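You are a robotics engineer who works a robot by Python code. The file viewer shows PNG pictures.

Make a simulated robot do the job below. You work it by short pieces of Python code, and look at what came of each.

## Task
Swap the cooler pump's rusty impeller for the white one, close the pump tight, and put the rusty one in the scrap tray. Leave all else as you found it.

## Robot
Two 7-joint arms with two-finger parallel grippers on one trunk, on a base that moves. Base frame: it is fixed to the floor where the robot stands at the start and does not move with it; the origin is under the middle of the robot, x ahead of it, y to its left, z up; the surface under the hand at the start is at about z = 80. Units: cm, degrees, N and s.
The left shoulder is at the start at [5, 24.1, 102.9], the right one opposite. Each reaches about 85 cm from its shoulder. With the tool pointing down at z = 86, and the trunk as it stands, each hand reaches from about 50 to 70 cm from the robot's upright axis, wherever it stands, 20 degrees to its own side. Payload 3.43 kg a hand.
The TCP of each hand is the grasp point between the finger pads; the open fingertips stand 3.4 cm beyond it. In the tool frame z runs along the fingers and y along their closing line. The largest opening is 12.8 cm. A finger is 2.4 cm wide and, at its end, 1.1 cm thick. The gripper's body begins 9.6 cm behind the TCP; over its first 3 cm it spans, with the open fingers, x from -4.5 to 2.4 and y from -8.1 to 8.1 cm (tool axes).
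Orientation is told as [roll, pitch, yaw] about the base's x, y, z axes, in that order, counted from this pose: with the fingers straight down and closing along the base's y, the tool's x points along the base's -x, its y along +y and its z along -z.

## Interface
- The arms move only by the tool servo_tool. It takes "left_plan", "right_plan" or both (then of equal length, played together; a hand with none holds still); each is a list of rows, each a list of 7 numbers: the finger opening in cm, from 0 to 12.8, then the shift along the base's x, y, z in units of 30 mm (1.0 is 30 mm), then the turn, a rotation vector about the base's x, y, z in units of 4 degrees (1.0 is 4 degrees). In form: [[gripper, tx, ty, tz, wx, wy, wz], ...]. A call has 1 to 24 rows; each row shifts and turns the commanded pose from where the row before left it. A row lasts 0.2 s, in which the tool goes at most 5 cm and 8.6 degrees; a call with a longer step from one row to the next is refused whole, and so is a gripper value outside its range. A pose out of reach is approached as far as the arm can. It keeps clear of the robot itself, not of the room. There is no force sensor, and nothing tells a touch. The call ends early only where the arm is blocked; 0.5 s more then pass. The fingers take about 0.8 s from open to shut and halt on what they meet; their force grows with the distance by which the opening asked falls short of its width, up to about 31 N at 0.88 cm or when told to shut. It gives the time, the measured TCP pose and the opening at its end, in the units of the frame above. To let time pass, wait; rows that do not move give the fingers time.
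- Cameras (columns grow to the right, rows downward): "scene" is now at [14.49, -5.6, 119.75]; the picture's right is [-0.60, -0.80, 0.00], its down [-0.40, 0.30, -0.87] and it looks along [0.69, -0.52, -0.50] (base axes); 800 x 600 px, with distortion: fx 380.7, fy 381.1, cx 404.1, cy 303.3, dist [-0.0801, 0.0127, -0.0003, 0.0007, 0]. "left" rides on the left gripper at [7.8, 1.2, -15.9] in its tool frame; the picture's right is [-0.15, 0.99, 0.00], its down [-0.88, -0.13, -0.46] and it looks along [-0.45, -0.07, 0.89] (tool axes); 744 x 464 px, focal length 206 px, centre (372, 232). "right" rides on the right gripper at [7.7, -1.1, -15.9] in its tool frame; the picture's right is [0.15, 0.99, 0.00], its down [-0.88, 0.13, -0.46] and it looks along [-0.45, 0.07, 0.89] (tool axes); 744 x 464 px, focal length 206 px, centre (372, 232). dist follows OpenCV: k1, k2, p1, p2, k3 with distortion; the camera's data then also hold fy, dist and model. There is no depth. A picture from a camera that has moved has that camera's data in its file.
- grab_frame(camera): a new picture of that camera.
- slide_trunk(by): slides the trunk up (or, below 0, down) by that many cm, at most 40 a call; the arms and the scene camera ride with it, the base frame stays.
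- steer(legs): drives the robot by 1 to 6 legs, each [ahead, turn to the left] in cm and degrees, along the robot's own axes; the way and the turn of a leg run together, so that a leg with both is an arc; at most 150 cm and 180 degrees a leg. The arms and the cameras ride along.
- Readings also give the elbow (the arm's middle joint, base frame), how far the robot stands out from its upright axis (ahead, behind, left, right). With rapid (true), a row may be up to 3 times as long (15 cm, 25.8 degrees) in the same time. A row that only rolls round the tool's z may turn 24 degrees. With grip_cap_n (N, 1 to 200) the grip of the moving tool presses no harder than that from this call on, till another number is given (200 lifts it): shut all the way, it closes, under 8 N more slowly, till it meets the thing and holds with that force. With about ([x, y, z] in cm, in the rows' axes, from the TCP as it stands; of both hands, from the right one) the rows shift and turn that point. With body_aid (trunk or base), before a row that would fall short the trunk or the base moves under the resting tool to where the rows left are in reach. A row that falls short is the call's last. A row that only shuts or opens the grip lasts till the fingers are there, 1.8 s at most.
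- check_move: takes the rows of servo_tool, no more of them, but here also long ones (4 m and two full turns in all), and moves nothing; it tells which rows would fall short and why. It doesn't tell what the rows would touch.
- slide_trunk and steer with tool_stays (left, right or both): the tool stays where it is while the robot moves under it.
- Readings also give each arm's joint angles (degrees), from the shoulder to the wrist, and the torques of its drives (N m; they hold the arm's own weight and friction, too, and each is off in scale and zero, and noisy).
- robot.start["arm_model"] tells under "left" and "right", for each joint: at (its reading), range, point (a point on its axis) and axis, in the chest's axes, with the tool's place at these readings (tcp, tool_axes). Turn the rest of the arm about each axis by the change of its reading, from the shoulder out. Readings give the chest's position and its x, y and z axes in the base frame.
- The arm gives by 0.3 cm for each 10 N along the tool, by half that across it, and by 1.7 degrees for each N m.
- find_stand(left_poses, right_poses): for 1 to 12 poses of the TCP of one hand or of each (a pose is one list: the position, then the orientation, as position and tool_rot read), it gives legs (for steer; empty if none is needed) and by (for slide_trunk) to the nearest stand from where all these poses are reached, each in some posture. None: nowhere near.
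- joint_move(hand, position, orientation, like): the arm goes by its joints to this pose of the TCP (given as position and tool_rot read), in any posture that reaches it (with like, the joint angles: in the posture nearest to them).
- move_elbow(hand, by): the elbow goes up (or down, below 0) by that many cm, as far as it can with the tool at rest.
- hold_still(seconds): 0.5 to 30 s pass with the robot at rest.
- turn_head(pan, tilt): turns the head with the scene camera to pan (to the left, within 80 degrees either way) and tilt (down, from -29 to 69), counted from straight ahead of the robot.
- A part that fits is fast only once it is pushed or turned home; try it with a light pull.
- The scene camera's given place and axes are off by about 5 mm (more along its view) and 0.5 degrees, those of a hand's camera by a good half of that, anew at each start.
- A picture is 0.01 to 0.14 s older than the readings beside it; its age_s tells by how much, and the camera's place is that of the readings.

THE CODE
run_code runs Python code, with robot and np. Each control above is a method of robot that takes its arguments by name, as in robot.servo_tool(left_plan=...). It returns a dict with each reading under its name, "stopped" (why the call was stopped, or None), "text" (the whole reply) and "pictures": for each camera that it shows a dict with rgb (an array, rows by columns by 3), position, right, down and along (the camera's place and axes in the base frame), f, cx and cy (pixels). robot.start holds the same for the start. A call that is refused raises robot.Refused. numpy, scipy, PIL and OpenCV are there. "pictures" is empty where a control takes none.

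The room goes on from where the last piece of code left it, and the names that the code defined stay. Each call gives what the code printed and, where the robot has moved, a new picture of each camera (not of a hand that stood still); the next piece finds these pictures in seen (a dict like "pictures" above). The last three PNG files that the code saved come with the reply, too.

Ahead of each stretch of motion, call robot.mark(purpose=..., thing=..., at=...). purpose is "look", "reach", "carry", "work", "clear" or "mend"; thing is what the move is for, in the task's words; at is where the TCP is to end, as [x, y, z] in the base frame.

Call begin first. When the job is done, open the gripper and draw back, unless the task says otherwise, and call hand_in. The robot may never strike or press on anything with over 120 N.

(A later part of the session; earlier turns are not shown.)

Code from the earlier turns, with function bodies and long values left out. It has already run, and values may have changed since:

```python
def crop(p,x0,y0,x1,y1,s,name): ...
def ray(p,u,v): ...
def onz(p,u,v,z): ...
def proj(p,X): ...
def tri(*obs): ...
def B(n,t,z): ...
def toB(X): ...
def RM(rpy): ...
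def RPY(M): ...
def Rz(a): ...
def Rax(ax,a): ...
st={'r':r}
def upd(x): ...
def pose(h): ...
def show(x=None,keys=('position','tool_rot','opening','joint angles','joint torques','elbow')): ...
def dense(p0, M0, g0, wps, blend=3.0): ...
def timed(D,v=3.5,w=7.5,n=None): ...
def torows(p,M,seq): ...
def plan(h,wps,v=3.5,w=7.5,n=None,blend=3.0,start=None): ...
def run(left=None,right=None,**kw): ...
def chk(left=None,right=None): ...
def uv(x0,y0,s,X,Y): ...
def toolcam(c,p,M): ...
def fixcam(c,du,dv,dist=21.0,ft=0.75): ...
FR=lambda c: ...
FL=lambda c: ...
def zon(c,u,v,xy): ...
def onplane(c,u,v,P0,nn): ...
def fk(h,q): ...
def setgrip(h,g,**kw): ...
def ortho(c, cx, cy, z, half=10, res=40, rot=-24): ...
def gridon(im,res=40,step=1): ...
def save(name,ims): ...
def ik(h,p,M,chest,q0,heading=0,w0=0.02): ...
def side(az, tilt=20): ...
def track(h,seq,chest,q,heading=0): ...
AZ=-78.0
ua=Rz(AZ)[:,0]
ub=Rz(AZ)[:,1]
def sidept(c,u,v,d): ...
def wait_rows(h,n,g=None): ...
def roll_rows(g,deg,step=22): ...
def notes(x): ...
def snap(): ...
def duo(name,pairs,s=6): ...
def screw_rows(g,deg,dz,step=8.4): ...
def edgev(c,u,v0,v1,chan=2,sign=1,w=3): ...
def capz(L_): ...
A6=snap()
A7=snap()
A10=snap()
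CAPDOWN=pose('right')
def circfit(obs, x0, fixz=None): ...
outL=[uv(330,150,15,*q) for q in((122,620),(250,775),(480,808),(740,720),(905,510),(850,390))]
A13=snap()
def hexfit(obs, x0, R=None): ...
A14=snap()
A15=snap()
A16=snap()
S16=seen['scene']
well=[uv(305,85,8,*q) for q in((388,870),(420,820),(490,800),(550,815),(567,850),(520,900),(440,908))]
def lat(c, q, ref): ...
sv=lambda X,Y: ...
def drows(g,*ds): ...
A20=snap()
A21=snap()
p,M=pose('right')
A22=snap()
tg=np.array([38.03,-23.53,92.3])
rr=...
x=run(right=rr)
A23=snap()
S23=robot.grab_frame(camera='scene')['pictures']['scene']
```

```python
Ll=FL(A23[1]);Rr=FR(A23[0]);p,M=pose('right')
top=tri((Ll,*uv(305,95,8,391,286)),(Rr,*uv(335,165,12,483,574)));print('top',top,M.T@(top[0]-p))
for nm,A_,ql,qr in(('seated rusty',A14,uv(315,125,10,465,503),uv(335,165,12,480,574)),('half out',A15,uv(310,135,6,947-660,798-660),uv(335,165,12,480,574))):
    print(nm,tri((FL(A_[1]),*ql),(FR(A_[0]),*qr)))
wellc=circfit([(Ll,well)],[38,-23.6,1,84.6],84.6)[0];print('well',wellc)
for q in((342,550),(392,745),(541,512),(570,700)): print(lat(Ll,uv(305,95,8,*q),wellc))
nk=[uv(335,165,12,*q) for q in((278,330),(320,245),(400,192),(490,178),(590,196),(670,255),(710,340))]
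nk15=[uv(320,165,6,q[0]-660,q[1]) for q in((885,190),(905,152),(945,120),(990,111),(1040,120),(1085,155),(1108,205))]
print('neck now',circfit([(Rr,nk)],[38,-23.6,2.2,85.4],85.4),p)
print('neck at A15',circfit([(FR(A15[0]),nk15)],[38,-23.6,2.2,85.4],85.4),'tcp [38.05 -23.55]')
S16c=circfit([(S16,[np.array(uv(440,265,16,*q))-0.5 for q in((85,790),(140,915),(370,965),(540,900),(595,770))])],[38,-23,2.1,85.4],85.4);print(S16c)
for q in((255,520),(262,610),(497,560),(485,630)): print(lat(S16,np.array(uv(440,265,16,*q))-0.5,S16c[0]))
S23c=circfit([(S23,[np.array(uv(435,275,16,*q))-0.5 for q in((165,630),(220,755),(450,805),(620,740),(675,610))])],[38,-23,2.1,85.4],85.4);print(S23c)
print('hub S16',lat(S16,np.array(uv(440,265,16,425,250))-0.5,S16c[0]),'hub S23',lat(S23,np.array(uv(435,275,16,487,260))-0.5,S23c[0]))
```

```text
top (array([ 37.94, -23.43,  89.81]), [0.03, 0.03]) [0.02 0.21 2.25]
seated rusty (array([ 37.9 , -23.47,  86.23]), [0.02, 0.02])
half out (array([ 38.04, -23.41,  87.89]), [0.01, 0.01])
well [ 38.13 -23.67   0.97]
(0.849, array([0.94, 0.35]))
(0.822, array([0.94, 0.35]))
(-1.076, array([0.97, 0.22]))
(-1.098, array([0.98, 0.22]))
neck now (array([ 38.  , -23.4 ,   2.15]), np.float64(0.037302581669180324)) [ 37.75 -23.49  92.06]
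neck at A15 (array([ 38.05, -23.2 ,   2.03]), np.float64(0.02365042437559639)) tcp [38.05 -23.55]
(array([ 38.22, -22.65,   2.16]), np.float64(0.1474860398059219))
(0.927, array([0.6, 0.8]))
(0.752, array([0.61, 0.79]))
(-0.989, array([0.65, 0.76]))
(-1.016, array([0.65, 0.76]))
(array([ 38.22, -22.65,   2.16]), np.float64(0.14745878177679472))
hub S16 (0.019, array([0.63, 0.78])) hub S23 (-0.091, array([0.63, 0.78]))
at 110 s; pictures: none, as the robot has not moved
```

```python
robot.mark(purpose="work",thing="white impeller (into the pump's well)",at=[38.0,-23.5,89.05])
x=run(right=drows(0,(0.12,0.03,-0.1),(0,0,-0.25),(0,0,-0.3),(0,0,-0.3),(0,0,-0.35),(0,0,-0.3)));show()
A24=snap();duo('a.png',[A15,A24])
```

```text
t 111.8 stopped None | base [0.04, 0.18, 0.0] chest [0.09, -0.04, 112.26]
  left position=[37.49, -21.62, 82.74] tool_rot=[0.2, 69.8, 102.3] opening=5.78 joint angles=[21.2, 4.5, -55.2, 99.7, 47.5, -41.8, 152.9] joint torques=[9.11, -6.47, 3.91, 7.49, 0.63, 1.62, 0.0] elbow=[17.28, 24.86, 83.73] B [43.04 -4.5  82.74]
  right position=[38.13, -23.58, 90.7] tool_rot=[-0.2, -0.1, -77.9] opening=2.83 joint angles=[84.9, 57.9, -80.0, 121.9, -89.1, 96.5, -38.4] joint torques=[9.72, 1.01, 5.4, 0.12, -0.06, 0.01, 0.09] elbow=[23.34, -49.3, 111.12] B [44.42 -6.03 90.7 ]
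at 112 s; pictures: scene, right, a.png
```

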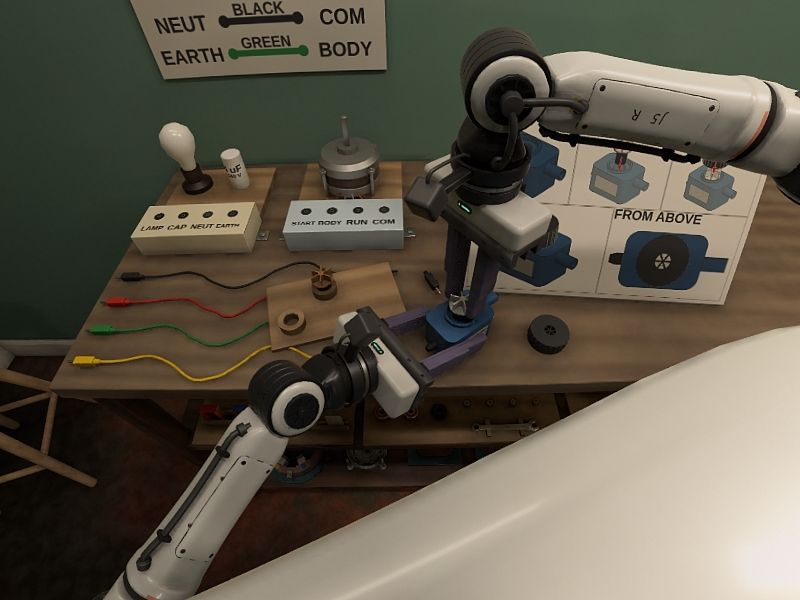

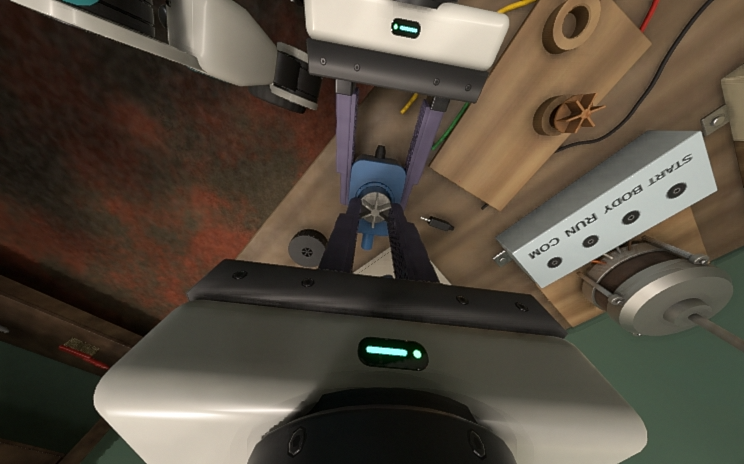

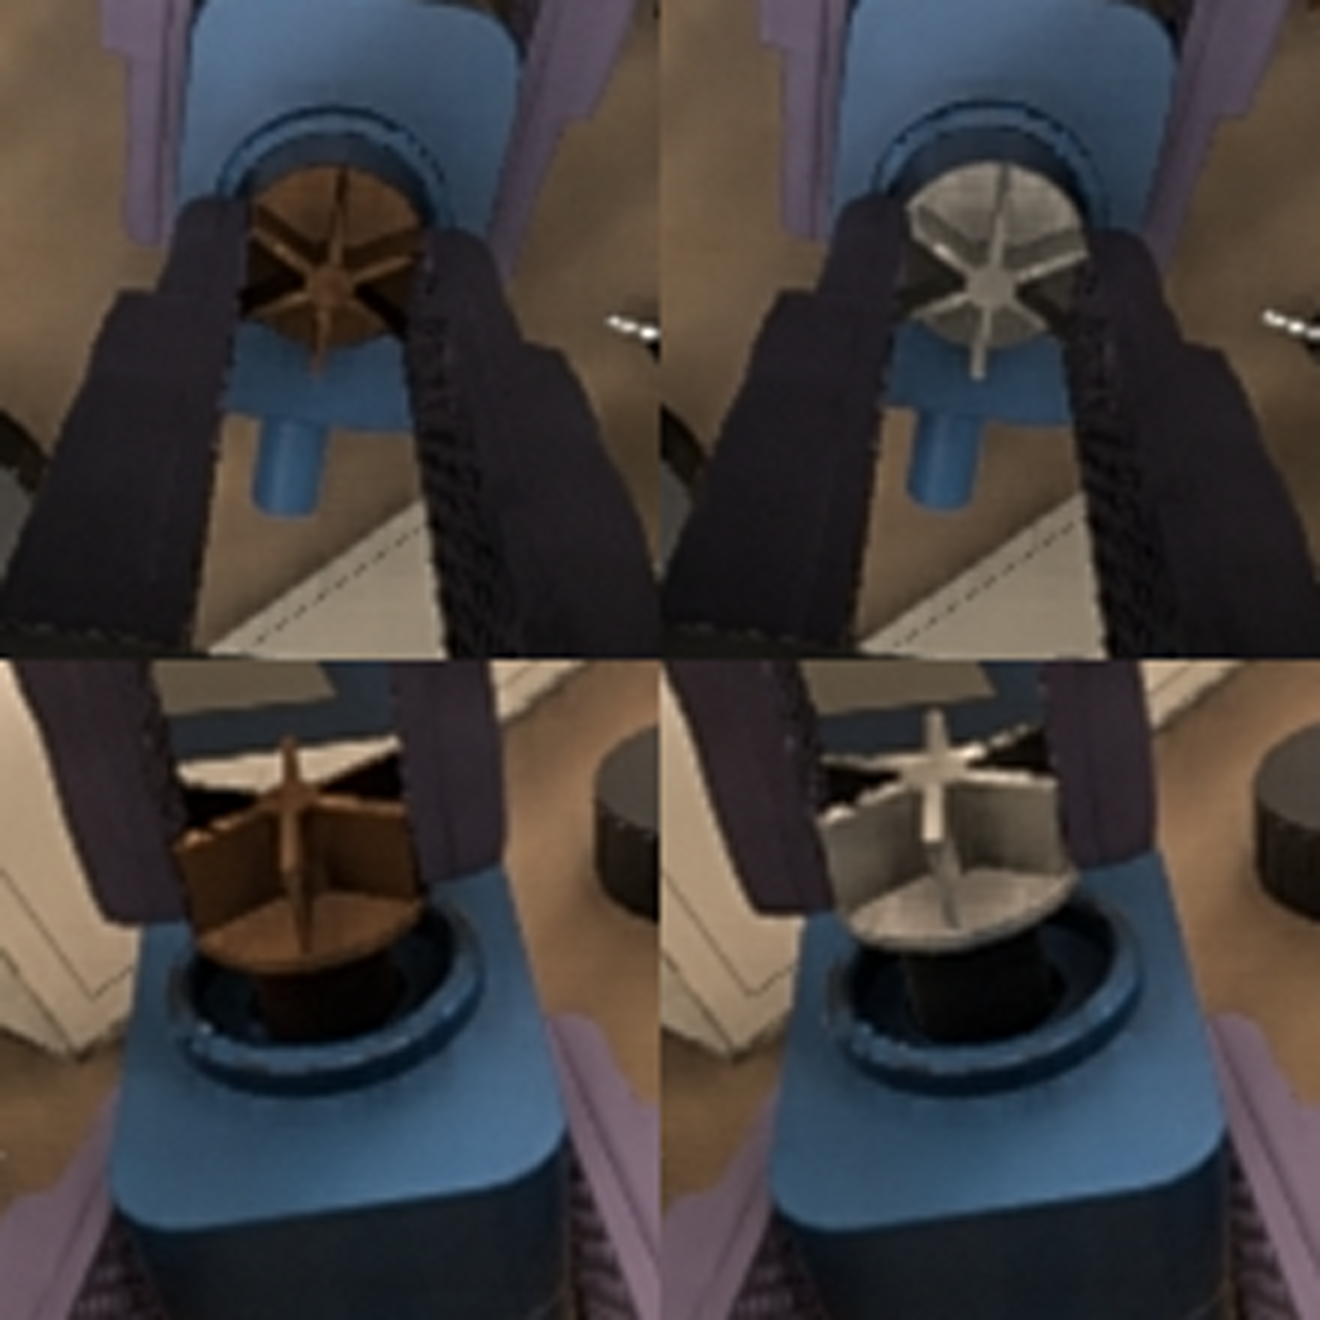

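```python
x=run(right=drows(0,(-0.07,0.02,-0.25),(0,0,-0.35),(0,0,-0.4),(0,0,-0.4),(0,0,-0.3)));show()
A25=snap();duo('a.png',[A14,A25])
```

```text
t 113.5 stopped None | base [0.04, 0.18, 0.0] chest [0.23, -0.0, 112.71]
  left position=[37.67, -21.44, 82.89] tool_rot=[0.1, 69.8, 102.1] opening=5.78 joint angles=[21.1, 4.7, -55.4, 99.1, 47.9, -41.2, 152.2] joint torques=[8.39, -6.71, 3.55, 7.92, 0.85, 1.84, -0.08] elbow=[17.37, 25.11, 84.31] B [43.13 -4.26 82.89]
  right position=[38.11, -23.56, 89.05] tool_rot=[-0.2, 0.0, -77.8] opening=2.83 joint angles=[82.7, 58.2, -81.5, 122.3, -92.0, 94.1, -38.4] joint torques=[8.82, 1.05, 4.77, -0.18, -0.04, -0.15, 0.03] elbow=[23.08, -49.31, 110.84] B [44.4  -6.02 89.05]
at 113 s; pictures: scene, right, a.png
```

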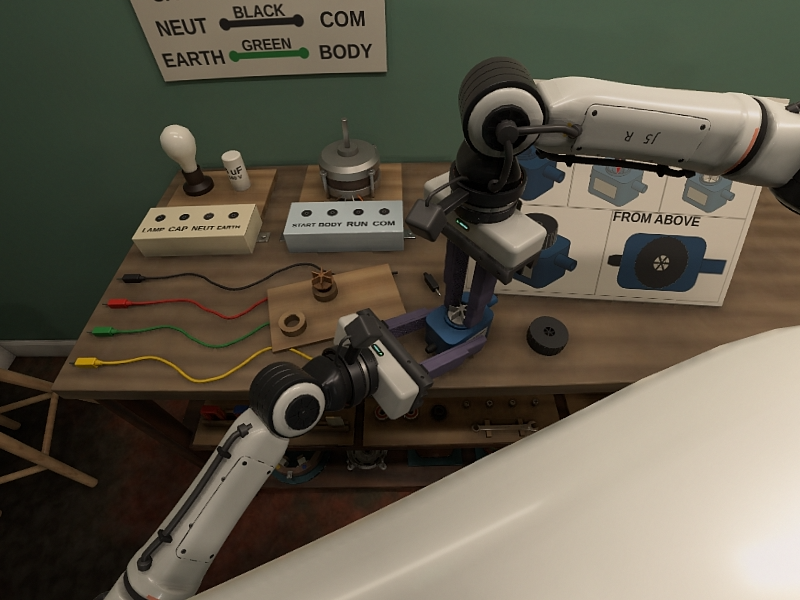

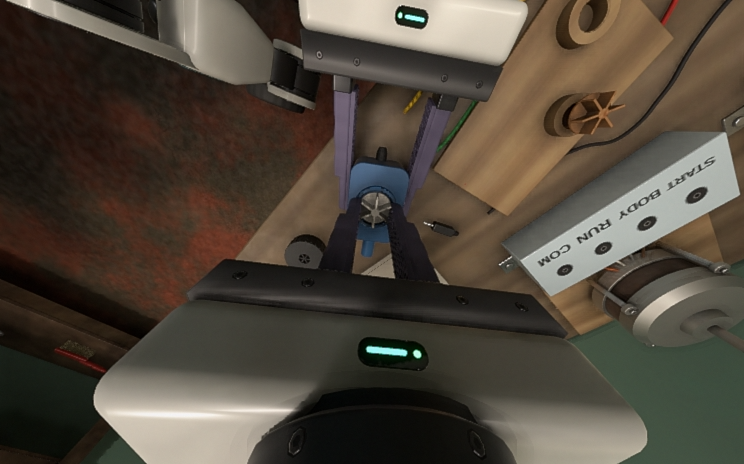

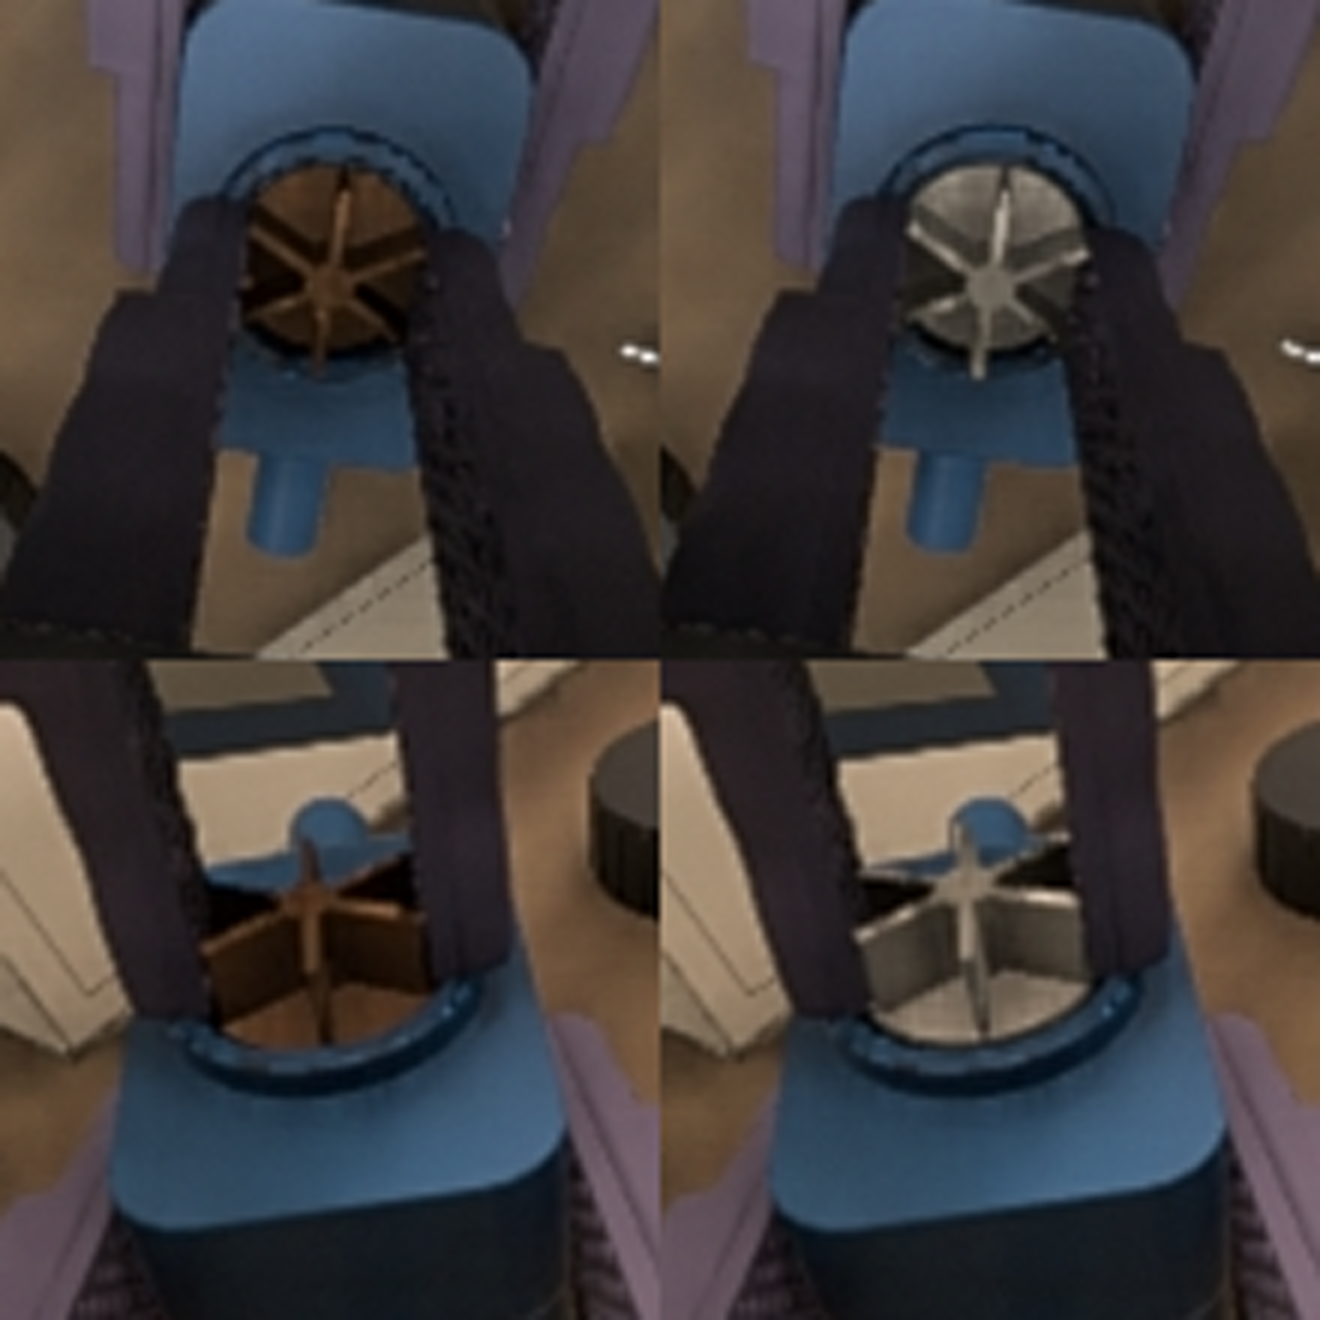

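```python
p,M=pose('right')
robot.mark(purpose="clear",thing="white impeller",at=list(p+[0,0,2]))
x=run(right=drows(4.2,(0,0,0.15)))
x=run(right=drows(4.2,(0,0,0),(0,0,0.7),(0,0,1.1)));show()
A26=snap()
crop(np.hstack([a[1]['rgb'][150:215,330:400] for a in(A13,A26)]),0,0,140,65,11,'a.png')
```

```text
t 115.2 stopped None | base [0.04, 0.18, 0.0] chest [0.2, 0.01, 112.73]
  left position=[37.62, -21.45, 82.86] tool_rot=[0.2, 69.9, 102.3] opening=5.78 joint angles=[21.0, 4.7, -55.5, 99.0, 48.0, -41.0, 152.1] joint torques=[9.06, -6.66, 4.05, 7.76, 0.62, 1.67, 0.01] elbow=[17.37, 25.11, 84.31] B [43.09 -4.29 82.86]
  right position=[38.11, -23.53, 91.06] tool_rot=[-0.2, 0.1, -77.8] opening=4.19 joint angles=[84.6, 58.1, -79.9, 122.2, -89.3, 96.2, -38.3] joint torques=[9.73, 0.18, 5.26, -0.14, 0.01, 0.07, 0.11] elbow=[23.05, -49.14, 111.21] B [44.39 -5.99 91.06]
at 115 s; pictures: scene, right, a.png
```

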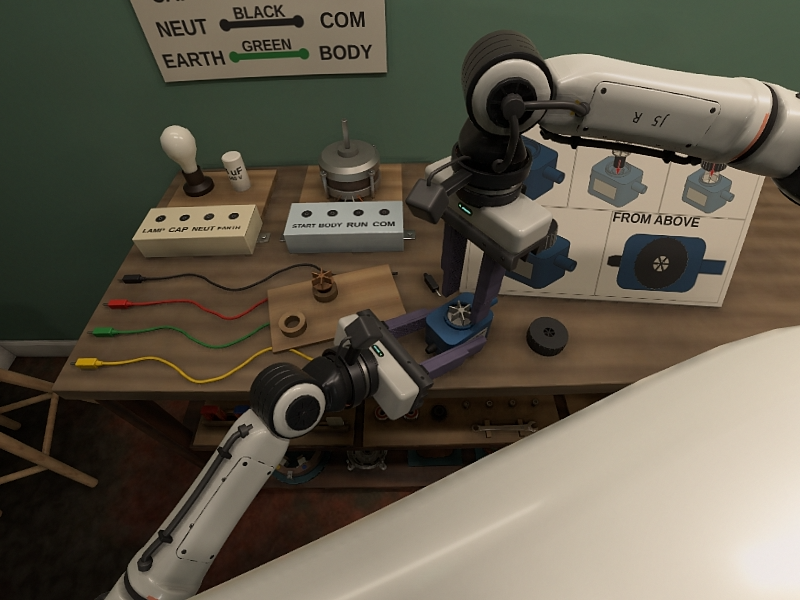

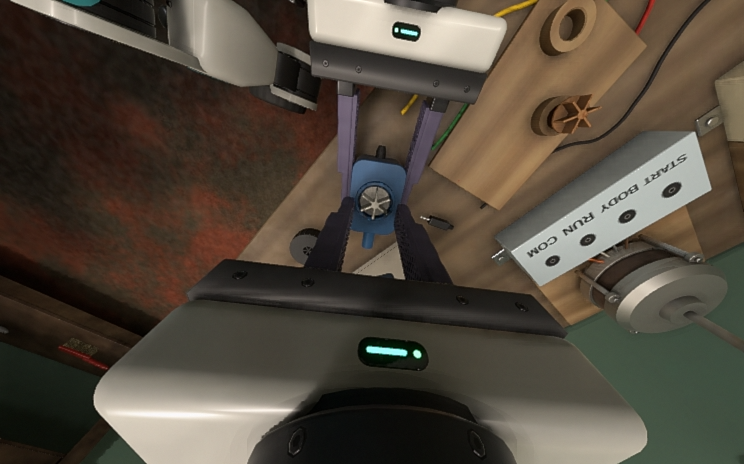

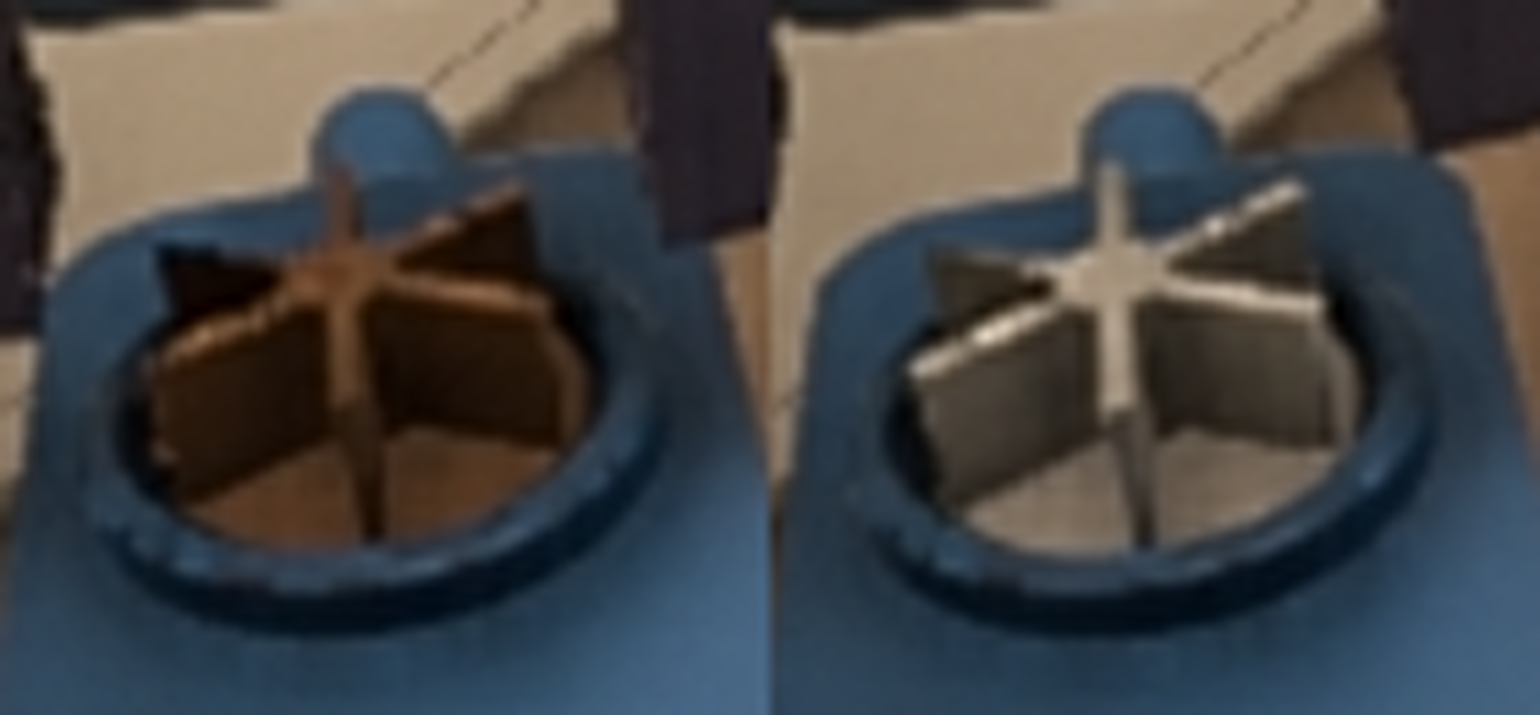

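```python
cp=onz(FR(A24[0]),307.2,251.5,82.25);print(cp,onz(FR(A23[0]),311.3,246,82.25),CAPDOWN[0])
tg=np.array([32.1,-34.75,86.4])
rr=plan('right',[([35.5,-28.5,92],RM([0,0,-35]),7.4),([tg[0],tg[1],90],RM([0,0,30]),None),(tg,RM([0,0,44]),None)],v=2.0,w=8.3,blend=2);print(len(rr));chk(right=rr)
ch=np.array(st['r']['chest position'])
q=track('right',timed(dense(*pose('right'),0,[([35.5,-28.5,92],RM([0,0,-35]),7.4),([tg[0],tg[1],90],RM([0,0,30]),None),(tg,RM([0,0,44]),None)]))[::4],ch,np.array(st['r']['right_joint angles']))
```

```text
[ 32.05 -34.53  82.25] [ 32.11 -34.47  82.25] [ 32.09 -34.81  83.82]
17
right hand would fall short: row 16, 17 (row 16: joint 7 at its end (1 is at the shoulder); short by 0.7 cm and 3.0 degrees; another posture of the arm reaches the last pose; with body_aid the robot looks for a place from which the rows are in reach)
[ 85.  59. -80. 122. -89.  96. -41.] 0.0 19 elb [ 23. -50. 111.] tcp [ 38. -24.  91.]
[ 85.  66. -79. 126. -88.  97. -72.] 0.0 18 elb [ 20. -52. 112.] tcp [ 36. -27.  92.]
[  84.   73.  -78.  128.  -88.   96. -104.] 0.0 16 elb [ 16. -53. 112.] tcp [ 35. -30.  92.]
[  83.   80.  -79.  130.  -88.   94. -138.] 0.0 14 elb [ 13. -54. 112.] tcp [ 33. -33.  91.]
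[  80.   85.  -81.  131.  -91.   90. -170.] 0.0 2 elb [ 10. -55. 112.] tcp [ 32. -35.  88.]
at 115 s; pictures: scene
```

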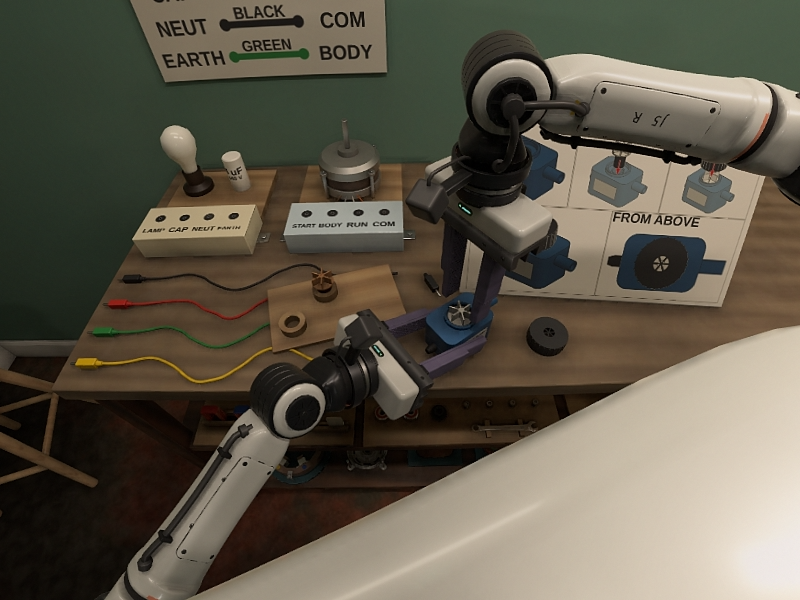

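```python
tg=np.array([32.1,-34.7,86.2])
rr=plan('right',[([35.5,-28.5,92],RM([0,0,-40]),7.4),([tg[0],tg[1],89.5],RM([0,0,14]),None),(tg,RM([0,0,26]),None)],v=2.0,w=8.3,blend=2);chk(right=rr)
robot.mark(purpose="reach",thing="pump's cap",at=list(tg))
x=run(right=rr,grip_cap_n=200);show();notes(x)
A27=snap();crop(A27[0],325,160,425,260,9,'a.png')
```

```text
every row is in reach
t 118.6 stopped None | base [0.04, 0.18, 0.0] chest [0.21, -0.0, 112.73]
  left position=[37.63, -21.45, 82.85] tool_rot=[0.2, 69.9, 102.3] opening=5.78 joint angles=[21.0, 4.7, -55.5, 99.0, 48.0, -41.0, 152.2] joint torques=[9.2, -6.87, 3.96, 7.7, 0.72, 1.73, -0.06] elbow=[17.37, 25.11, 84.31] B [43.1  -4.29 82.85]
  right position=[32.07, -34.8, 86.13] tool_rot=[0.3, 0.2, 25.8] opening=7.43 joint angles=[73.3, 84.8, -79.3, 130.6, -94.8, 86.5, -160.1] joint torques=[5.57, 2.71, 4.77, 0.41, -0.04, 0.02, 0.13] elbow=[9.43, -54.96, 111.73] B [ 43.45 -18.75  86.13]
["right joints allow a turn about the tool's z of: [330.0, -10.0]"]
at 119 s; pictures: scene, right, a.png
```

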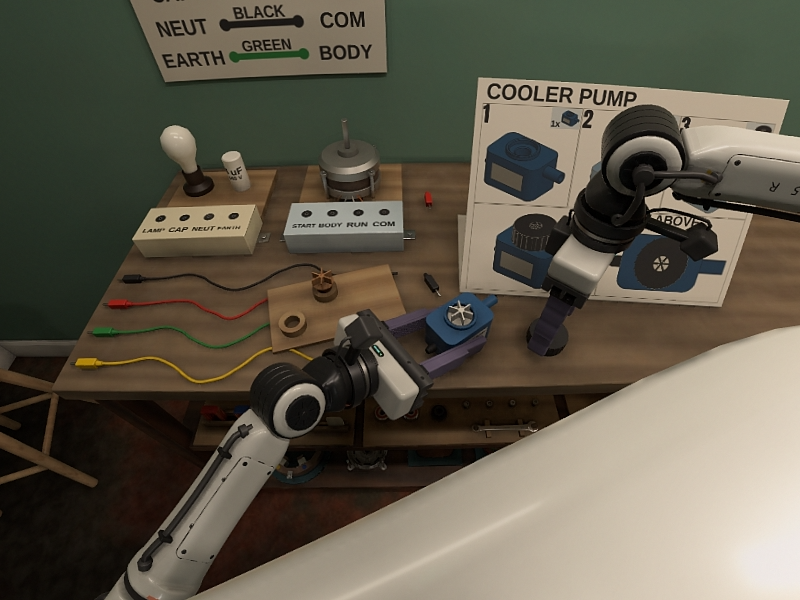

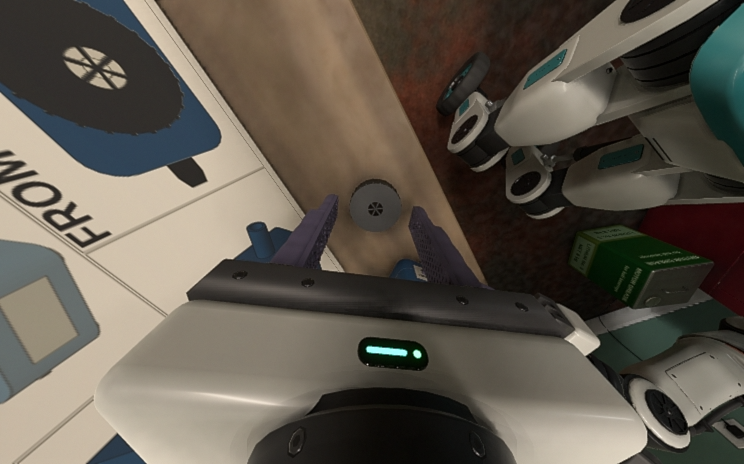

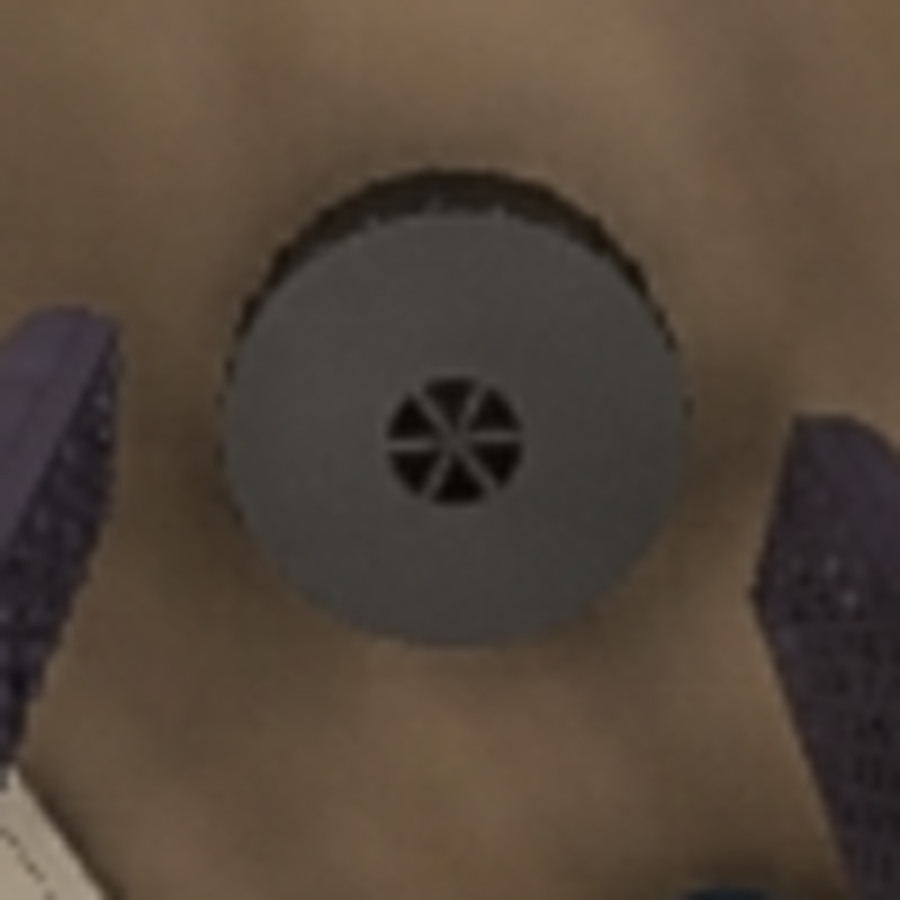

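```python
cp=onz(FR(A27[0]),*uv(325,160,9,456,441),82.45);print(cp)
tg=np.array([cp[0],cp[1],83.82])
robot.mark(purpose="reach",thing="pump's cap",at=list(tg))
x=run(right=plan('right',[(tg,RM([0,0,26]),6.6)],v=0.9))
setgrip('right',0);show()
A28=snap()
crop(np.hstack([a[0]['rgb'][180:255,335:415] for a in(A10,A28)]),0,0,160,75,9,'a.png')
```

```text
[ 31.83 -34.82  82.45]
t 121.3 stopped None | base [0.04, 0.18, 0.0] chest [0.2, -0.0, 112.73]
  left position=[37.62, -21.45, 82.85] tool_rot=[0.2, 69.9, 102.3] opening=5.78 joint angles=[21.0, 4.7, -55.5, 99.0, 48.0, -41.0, 152.1] joint torques=[9.17, -6.75, 4.05, 7.8, 0.65, 1.68, 0.0] elbow=[17.37, 25.11, 84.31] B [43.09 -4.29 82.85]
  right position=[31.79, -34.76, 83.7] tool_rot=[-0.2, -0.2, 26.3] opening=5.18 joint angles=[70.1, 84.8, -81.3, 130.8, -98.9, 82.7, -159.9] joint torques=[5.4, 2.42, 4.83, 0.69, -0.01, 0.06, 0.08] elbow=[9.67, -54.75, 111.29] B [ 43.18 -18.82  83.7 ]
at 121 s; pictures: scene, right, a.png
```

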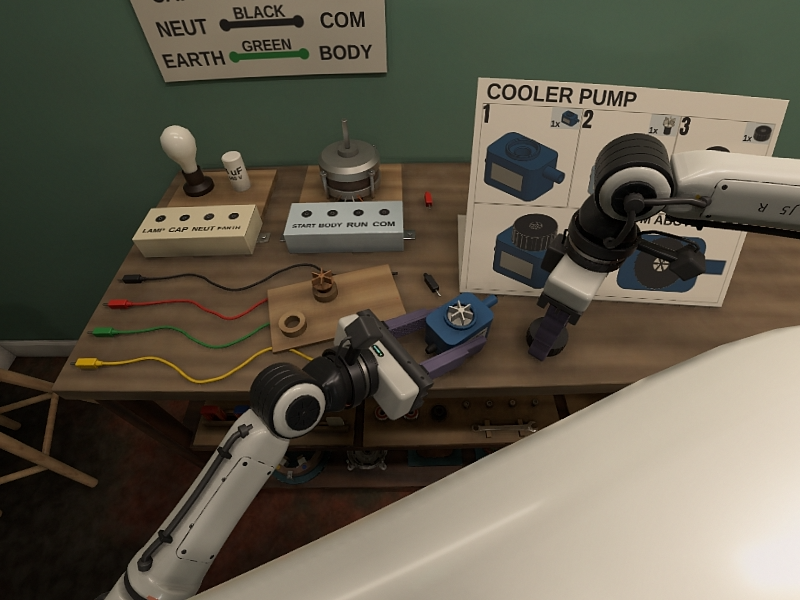

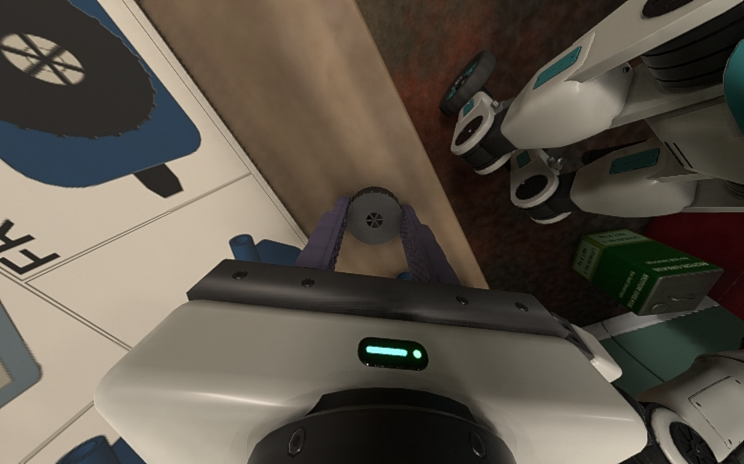

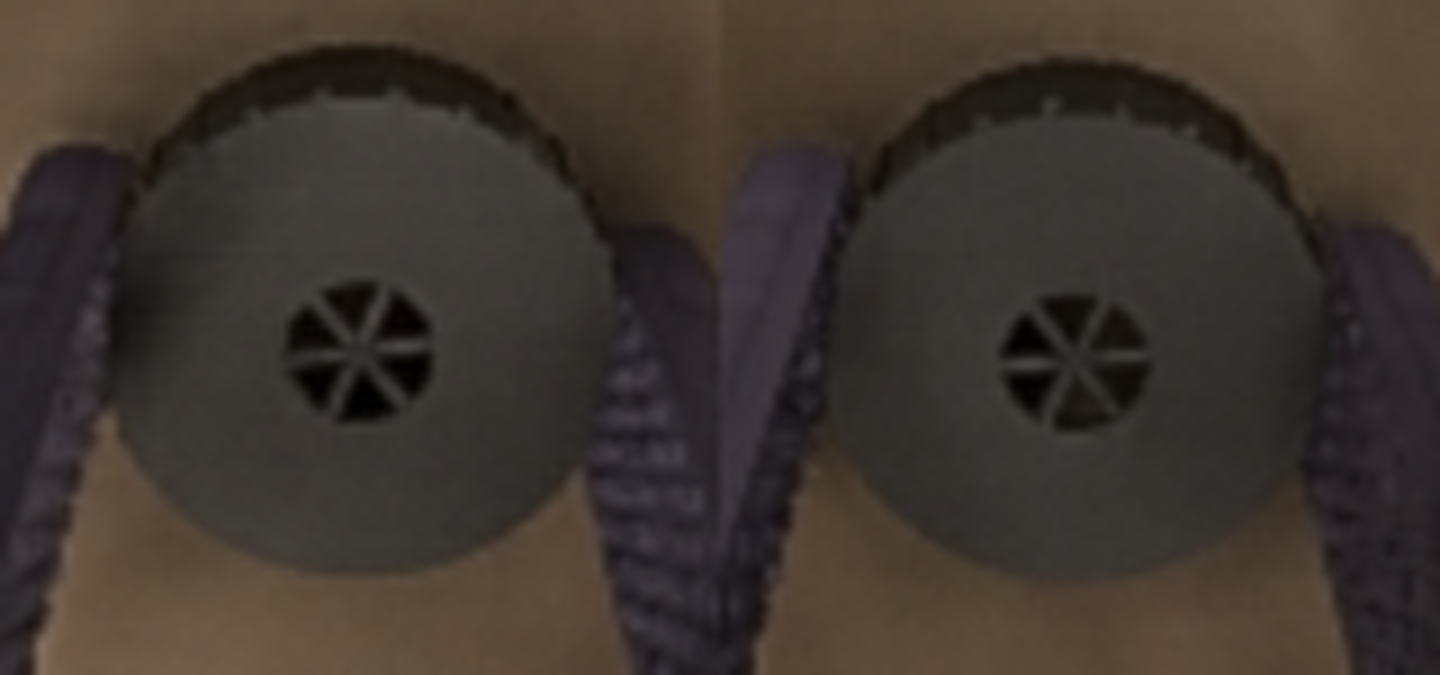

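```python
p,M=pose('right')
tg=np.array([38.0,-23.5,89.6])
rr=plan('right',[([p[0],p[1],92.2],None,None),([tg[0],tg[1],92.2],RM([0,0,26]),None),([tg[0],tg[1],90.6],None,None)],v=2.4,blend=1.4);chk(right=rr)
robot.mark(purpose="carry",thing="pump's cap (onto the pump)",at=list(tg))
x=run(right=rr);show();notes(x)
A29=snap();S29=robot.grab_frame(camera='scene')['pictures']['scene']
crop(A29[0],325,160,425,260,9,'a.png');crop(A29[1],305,105,425,235,8,'b.png');crop(S29,425,275,500,350,12,'c.png')
```

```text
every row is in reach
t 123.9 stopped None | base [0.04, 0.17, 0.0] chest [0.17, -0.06, 112.55]
  left position=[37.62, -21.45, 82.85] tool_rot=[0.2, 69.9, 102.3] opening=5.78 joint angles=[21.1, 4.6, -55.4, 99.4, 47.7, -41.4, 152.6] joint torques=[9.3, -6.51, 4.01, 7.63, 0.64, 1.73, -0.02] elbow=[17.33, 24.98, 83.87] B [43.09 -4.29 82.85]
  right position=[37.92, -23.42, 90.76] tool_rot=[0.1, -0.3, 25.7] opening=5.18 joint angles=[84.3, 58.3, -79.5, 122.8, -89.5, 96.1, -141.5] joint torques=[9.72, 0.44, 5.31, 0.07, -0.02, 0.05, 0.11] elbow=[23.19, -49.56, 111.14] B [44.17 -5.97 90.76]
["right joints allow a turn about the tool's z of: [310.0, -30.0]"]
at 124 s; pictures: scene, right, a.png, b.png, c.png
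```

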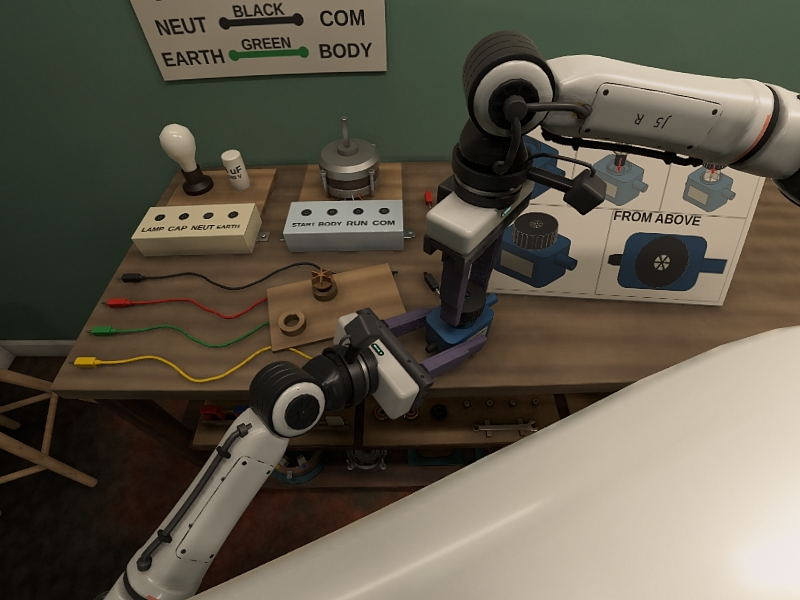

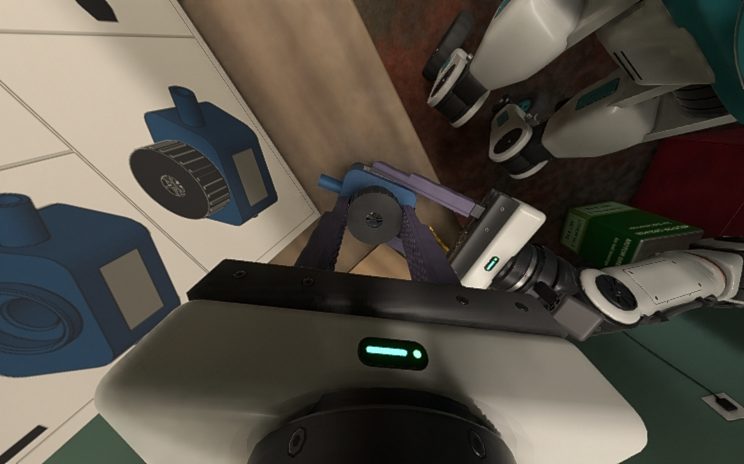

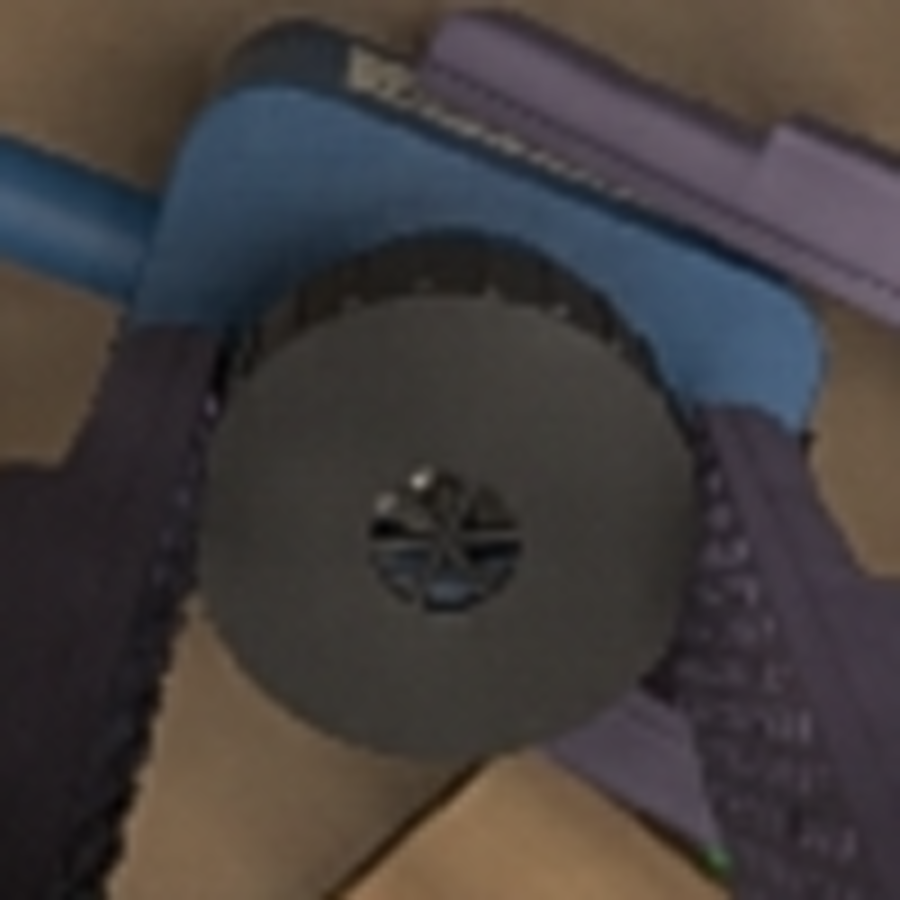

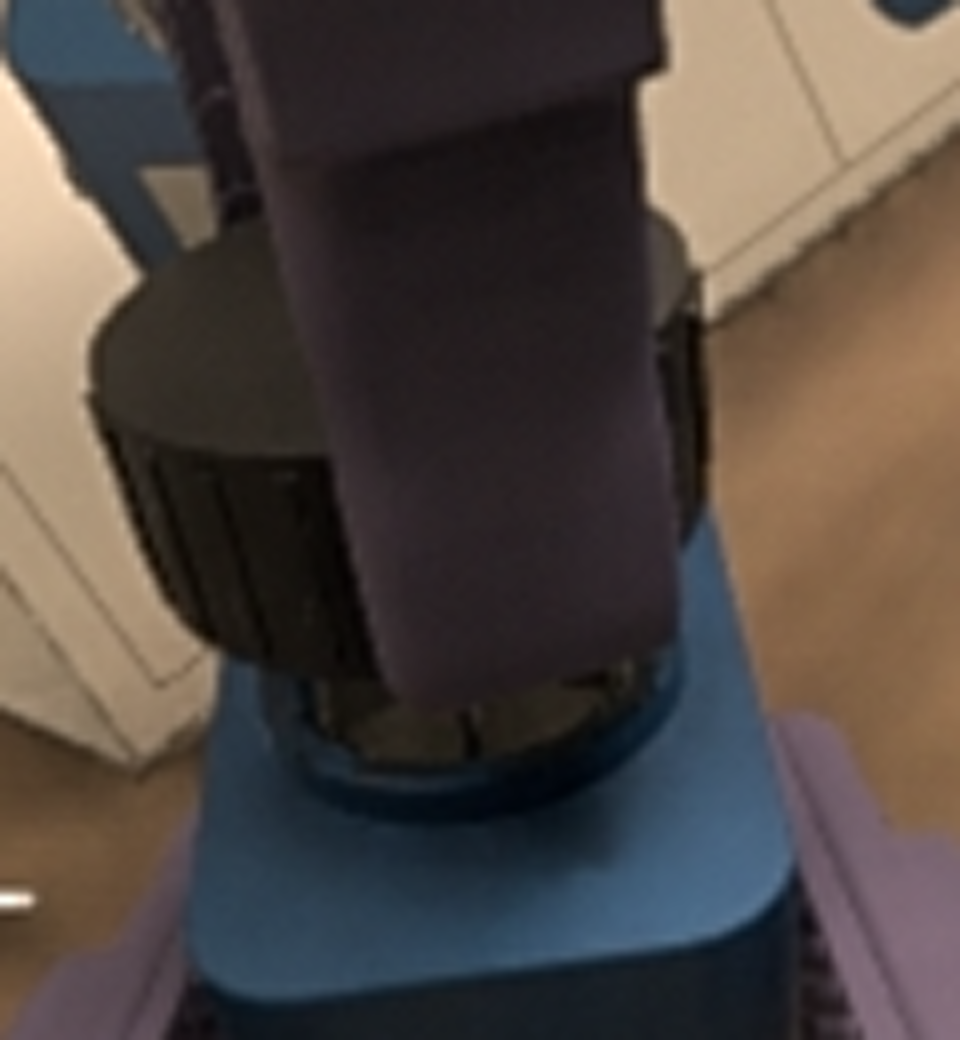

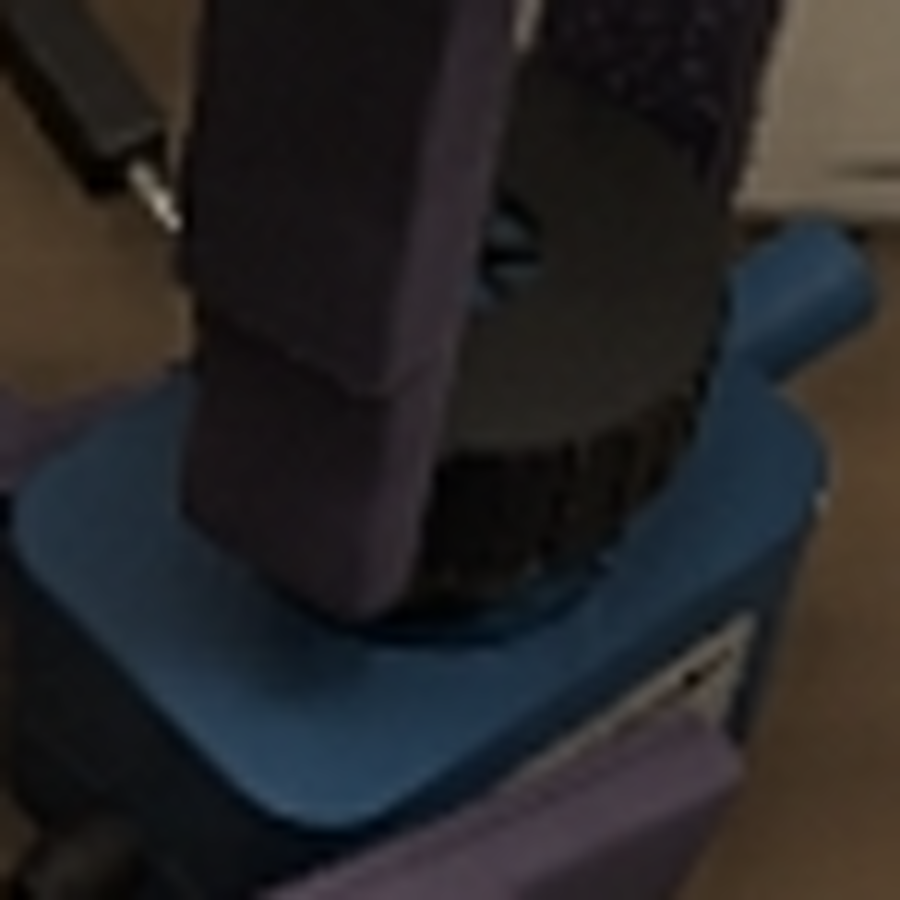

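```python
Ll=FL(A29[1]);Rr=FR(A29[0]);p,M=pose('right')
nkc=circfit([(Ll,outL)],[38,-23.6,2.2,85.35],85.35)[0];print('neck',nkc)
for q in((97,415),(145,575),(701,290),(710,450)): print(lat(Ll,uv(305,105,8,*q),nkc))
for q in((87,935),(118,1015),(508,830),(515,940)): print('ref engaged',lat(FL(A7[1]),uv(310,135,6,q[0],q[1]-660),circfit([(FL(A7[1]),outL)],[38,-23.6,2.2,85.35],85.35)[0]))
zc=p[2]-1.5
cc=onz(Rr,*uv(325,160,9,446,541),zc+0.1);print('cap',cc)
zb=zc+0.1-(88.9-86.95+0.25)-2.2
for zb in(84.75,85.0):
    q=np.array([onz(Rr,*uv(325,160,9,*q),zb)-cc for q in((172,175),(131,300),(825,370),(810,425),(340,100),(760,275))]);print(zb,(q@ua).round(2),(q@ub).round(2))
```

```text
neck [ 38.01 -23.42   2.2 ]
(2.812, array([0.88, 0.47]))
(2.886, array([0.88, 0.48]))
(-2.574, array([0.99, 0.12]))
(-2.566, array([0.99, 0.12]))
ref engaged (2.909, array([0.88, 0.48]))
ref engaged (2.878, array([0.88, 0.48]))
ref engaged (-2.64, array([0.99, 0.11]))
ref engaged (-2.647, array([0.99, 0.11]))
cap [ 38.22 -23.39  89.36]
84.75 [ 3.95  3.94 -4.28 -4.45  2.43 -3.  ] [-1.24  0.38 -1.99 -1.28 -2.79 -2.76]
85.0 [ 3.94  3.93 -4.2  -4.36  2.44 -2.93] [-1.31  0.3  -2.05 -1.35 -2.84 -2.81]
at 124 s; pictures: none, as the robot has not moved
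```

```python
R6_=FR(A6[0]);c6_=onz(R6_,*uv(320,165,6,330,325),88.92-1.4)
q=np.array([onz(R6_,*uv(320,165,6,*q),85.05)-c6_ for q in((160,68),(75,198),(592,285),(300,25),(550,222))]);print((q@ua).round(2),(q@ub).round(2))
ims=[]
for c_,cc_,zz in((R6_,c6_,85.05),(Rr,cc,84.85)):
    ims.append(gridon(ortho(c_,cc_[0],cc_[1],zz,6,60,rot=AZ),60,1))
save('a.png',ims)
```

```text
[ 4.14  4.08 -3.82  2.78 -2.48] [-1.06  1.56 -2.47 -2.92 -2.88]
at 124 s; pictures: a.png
```

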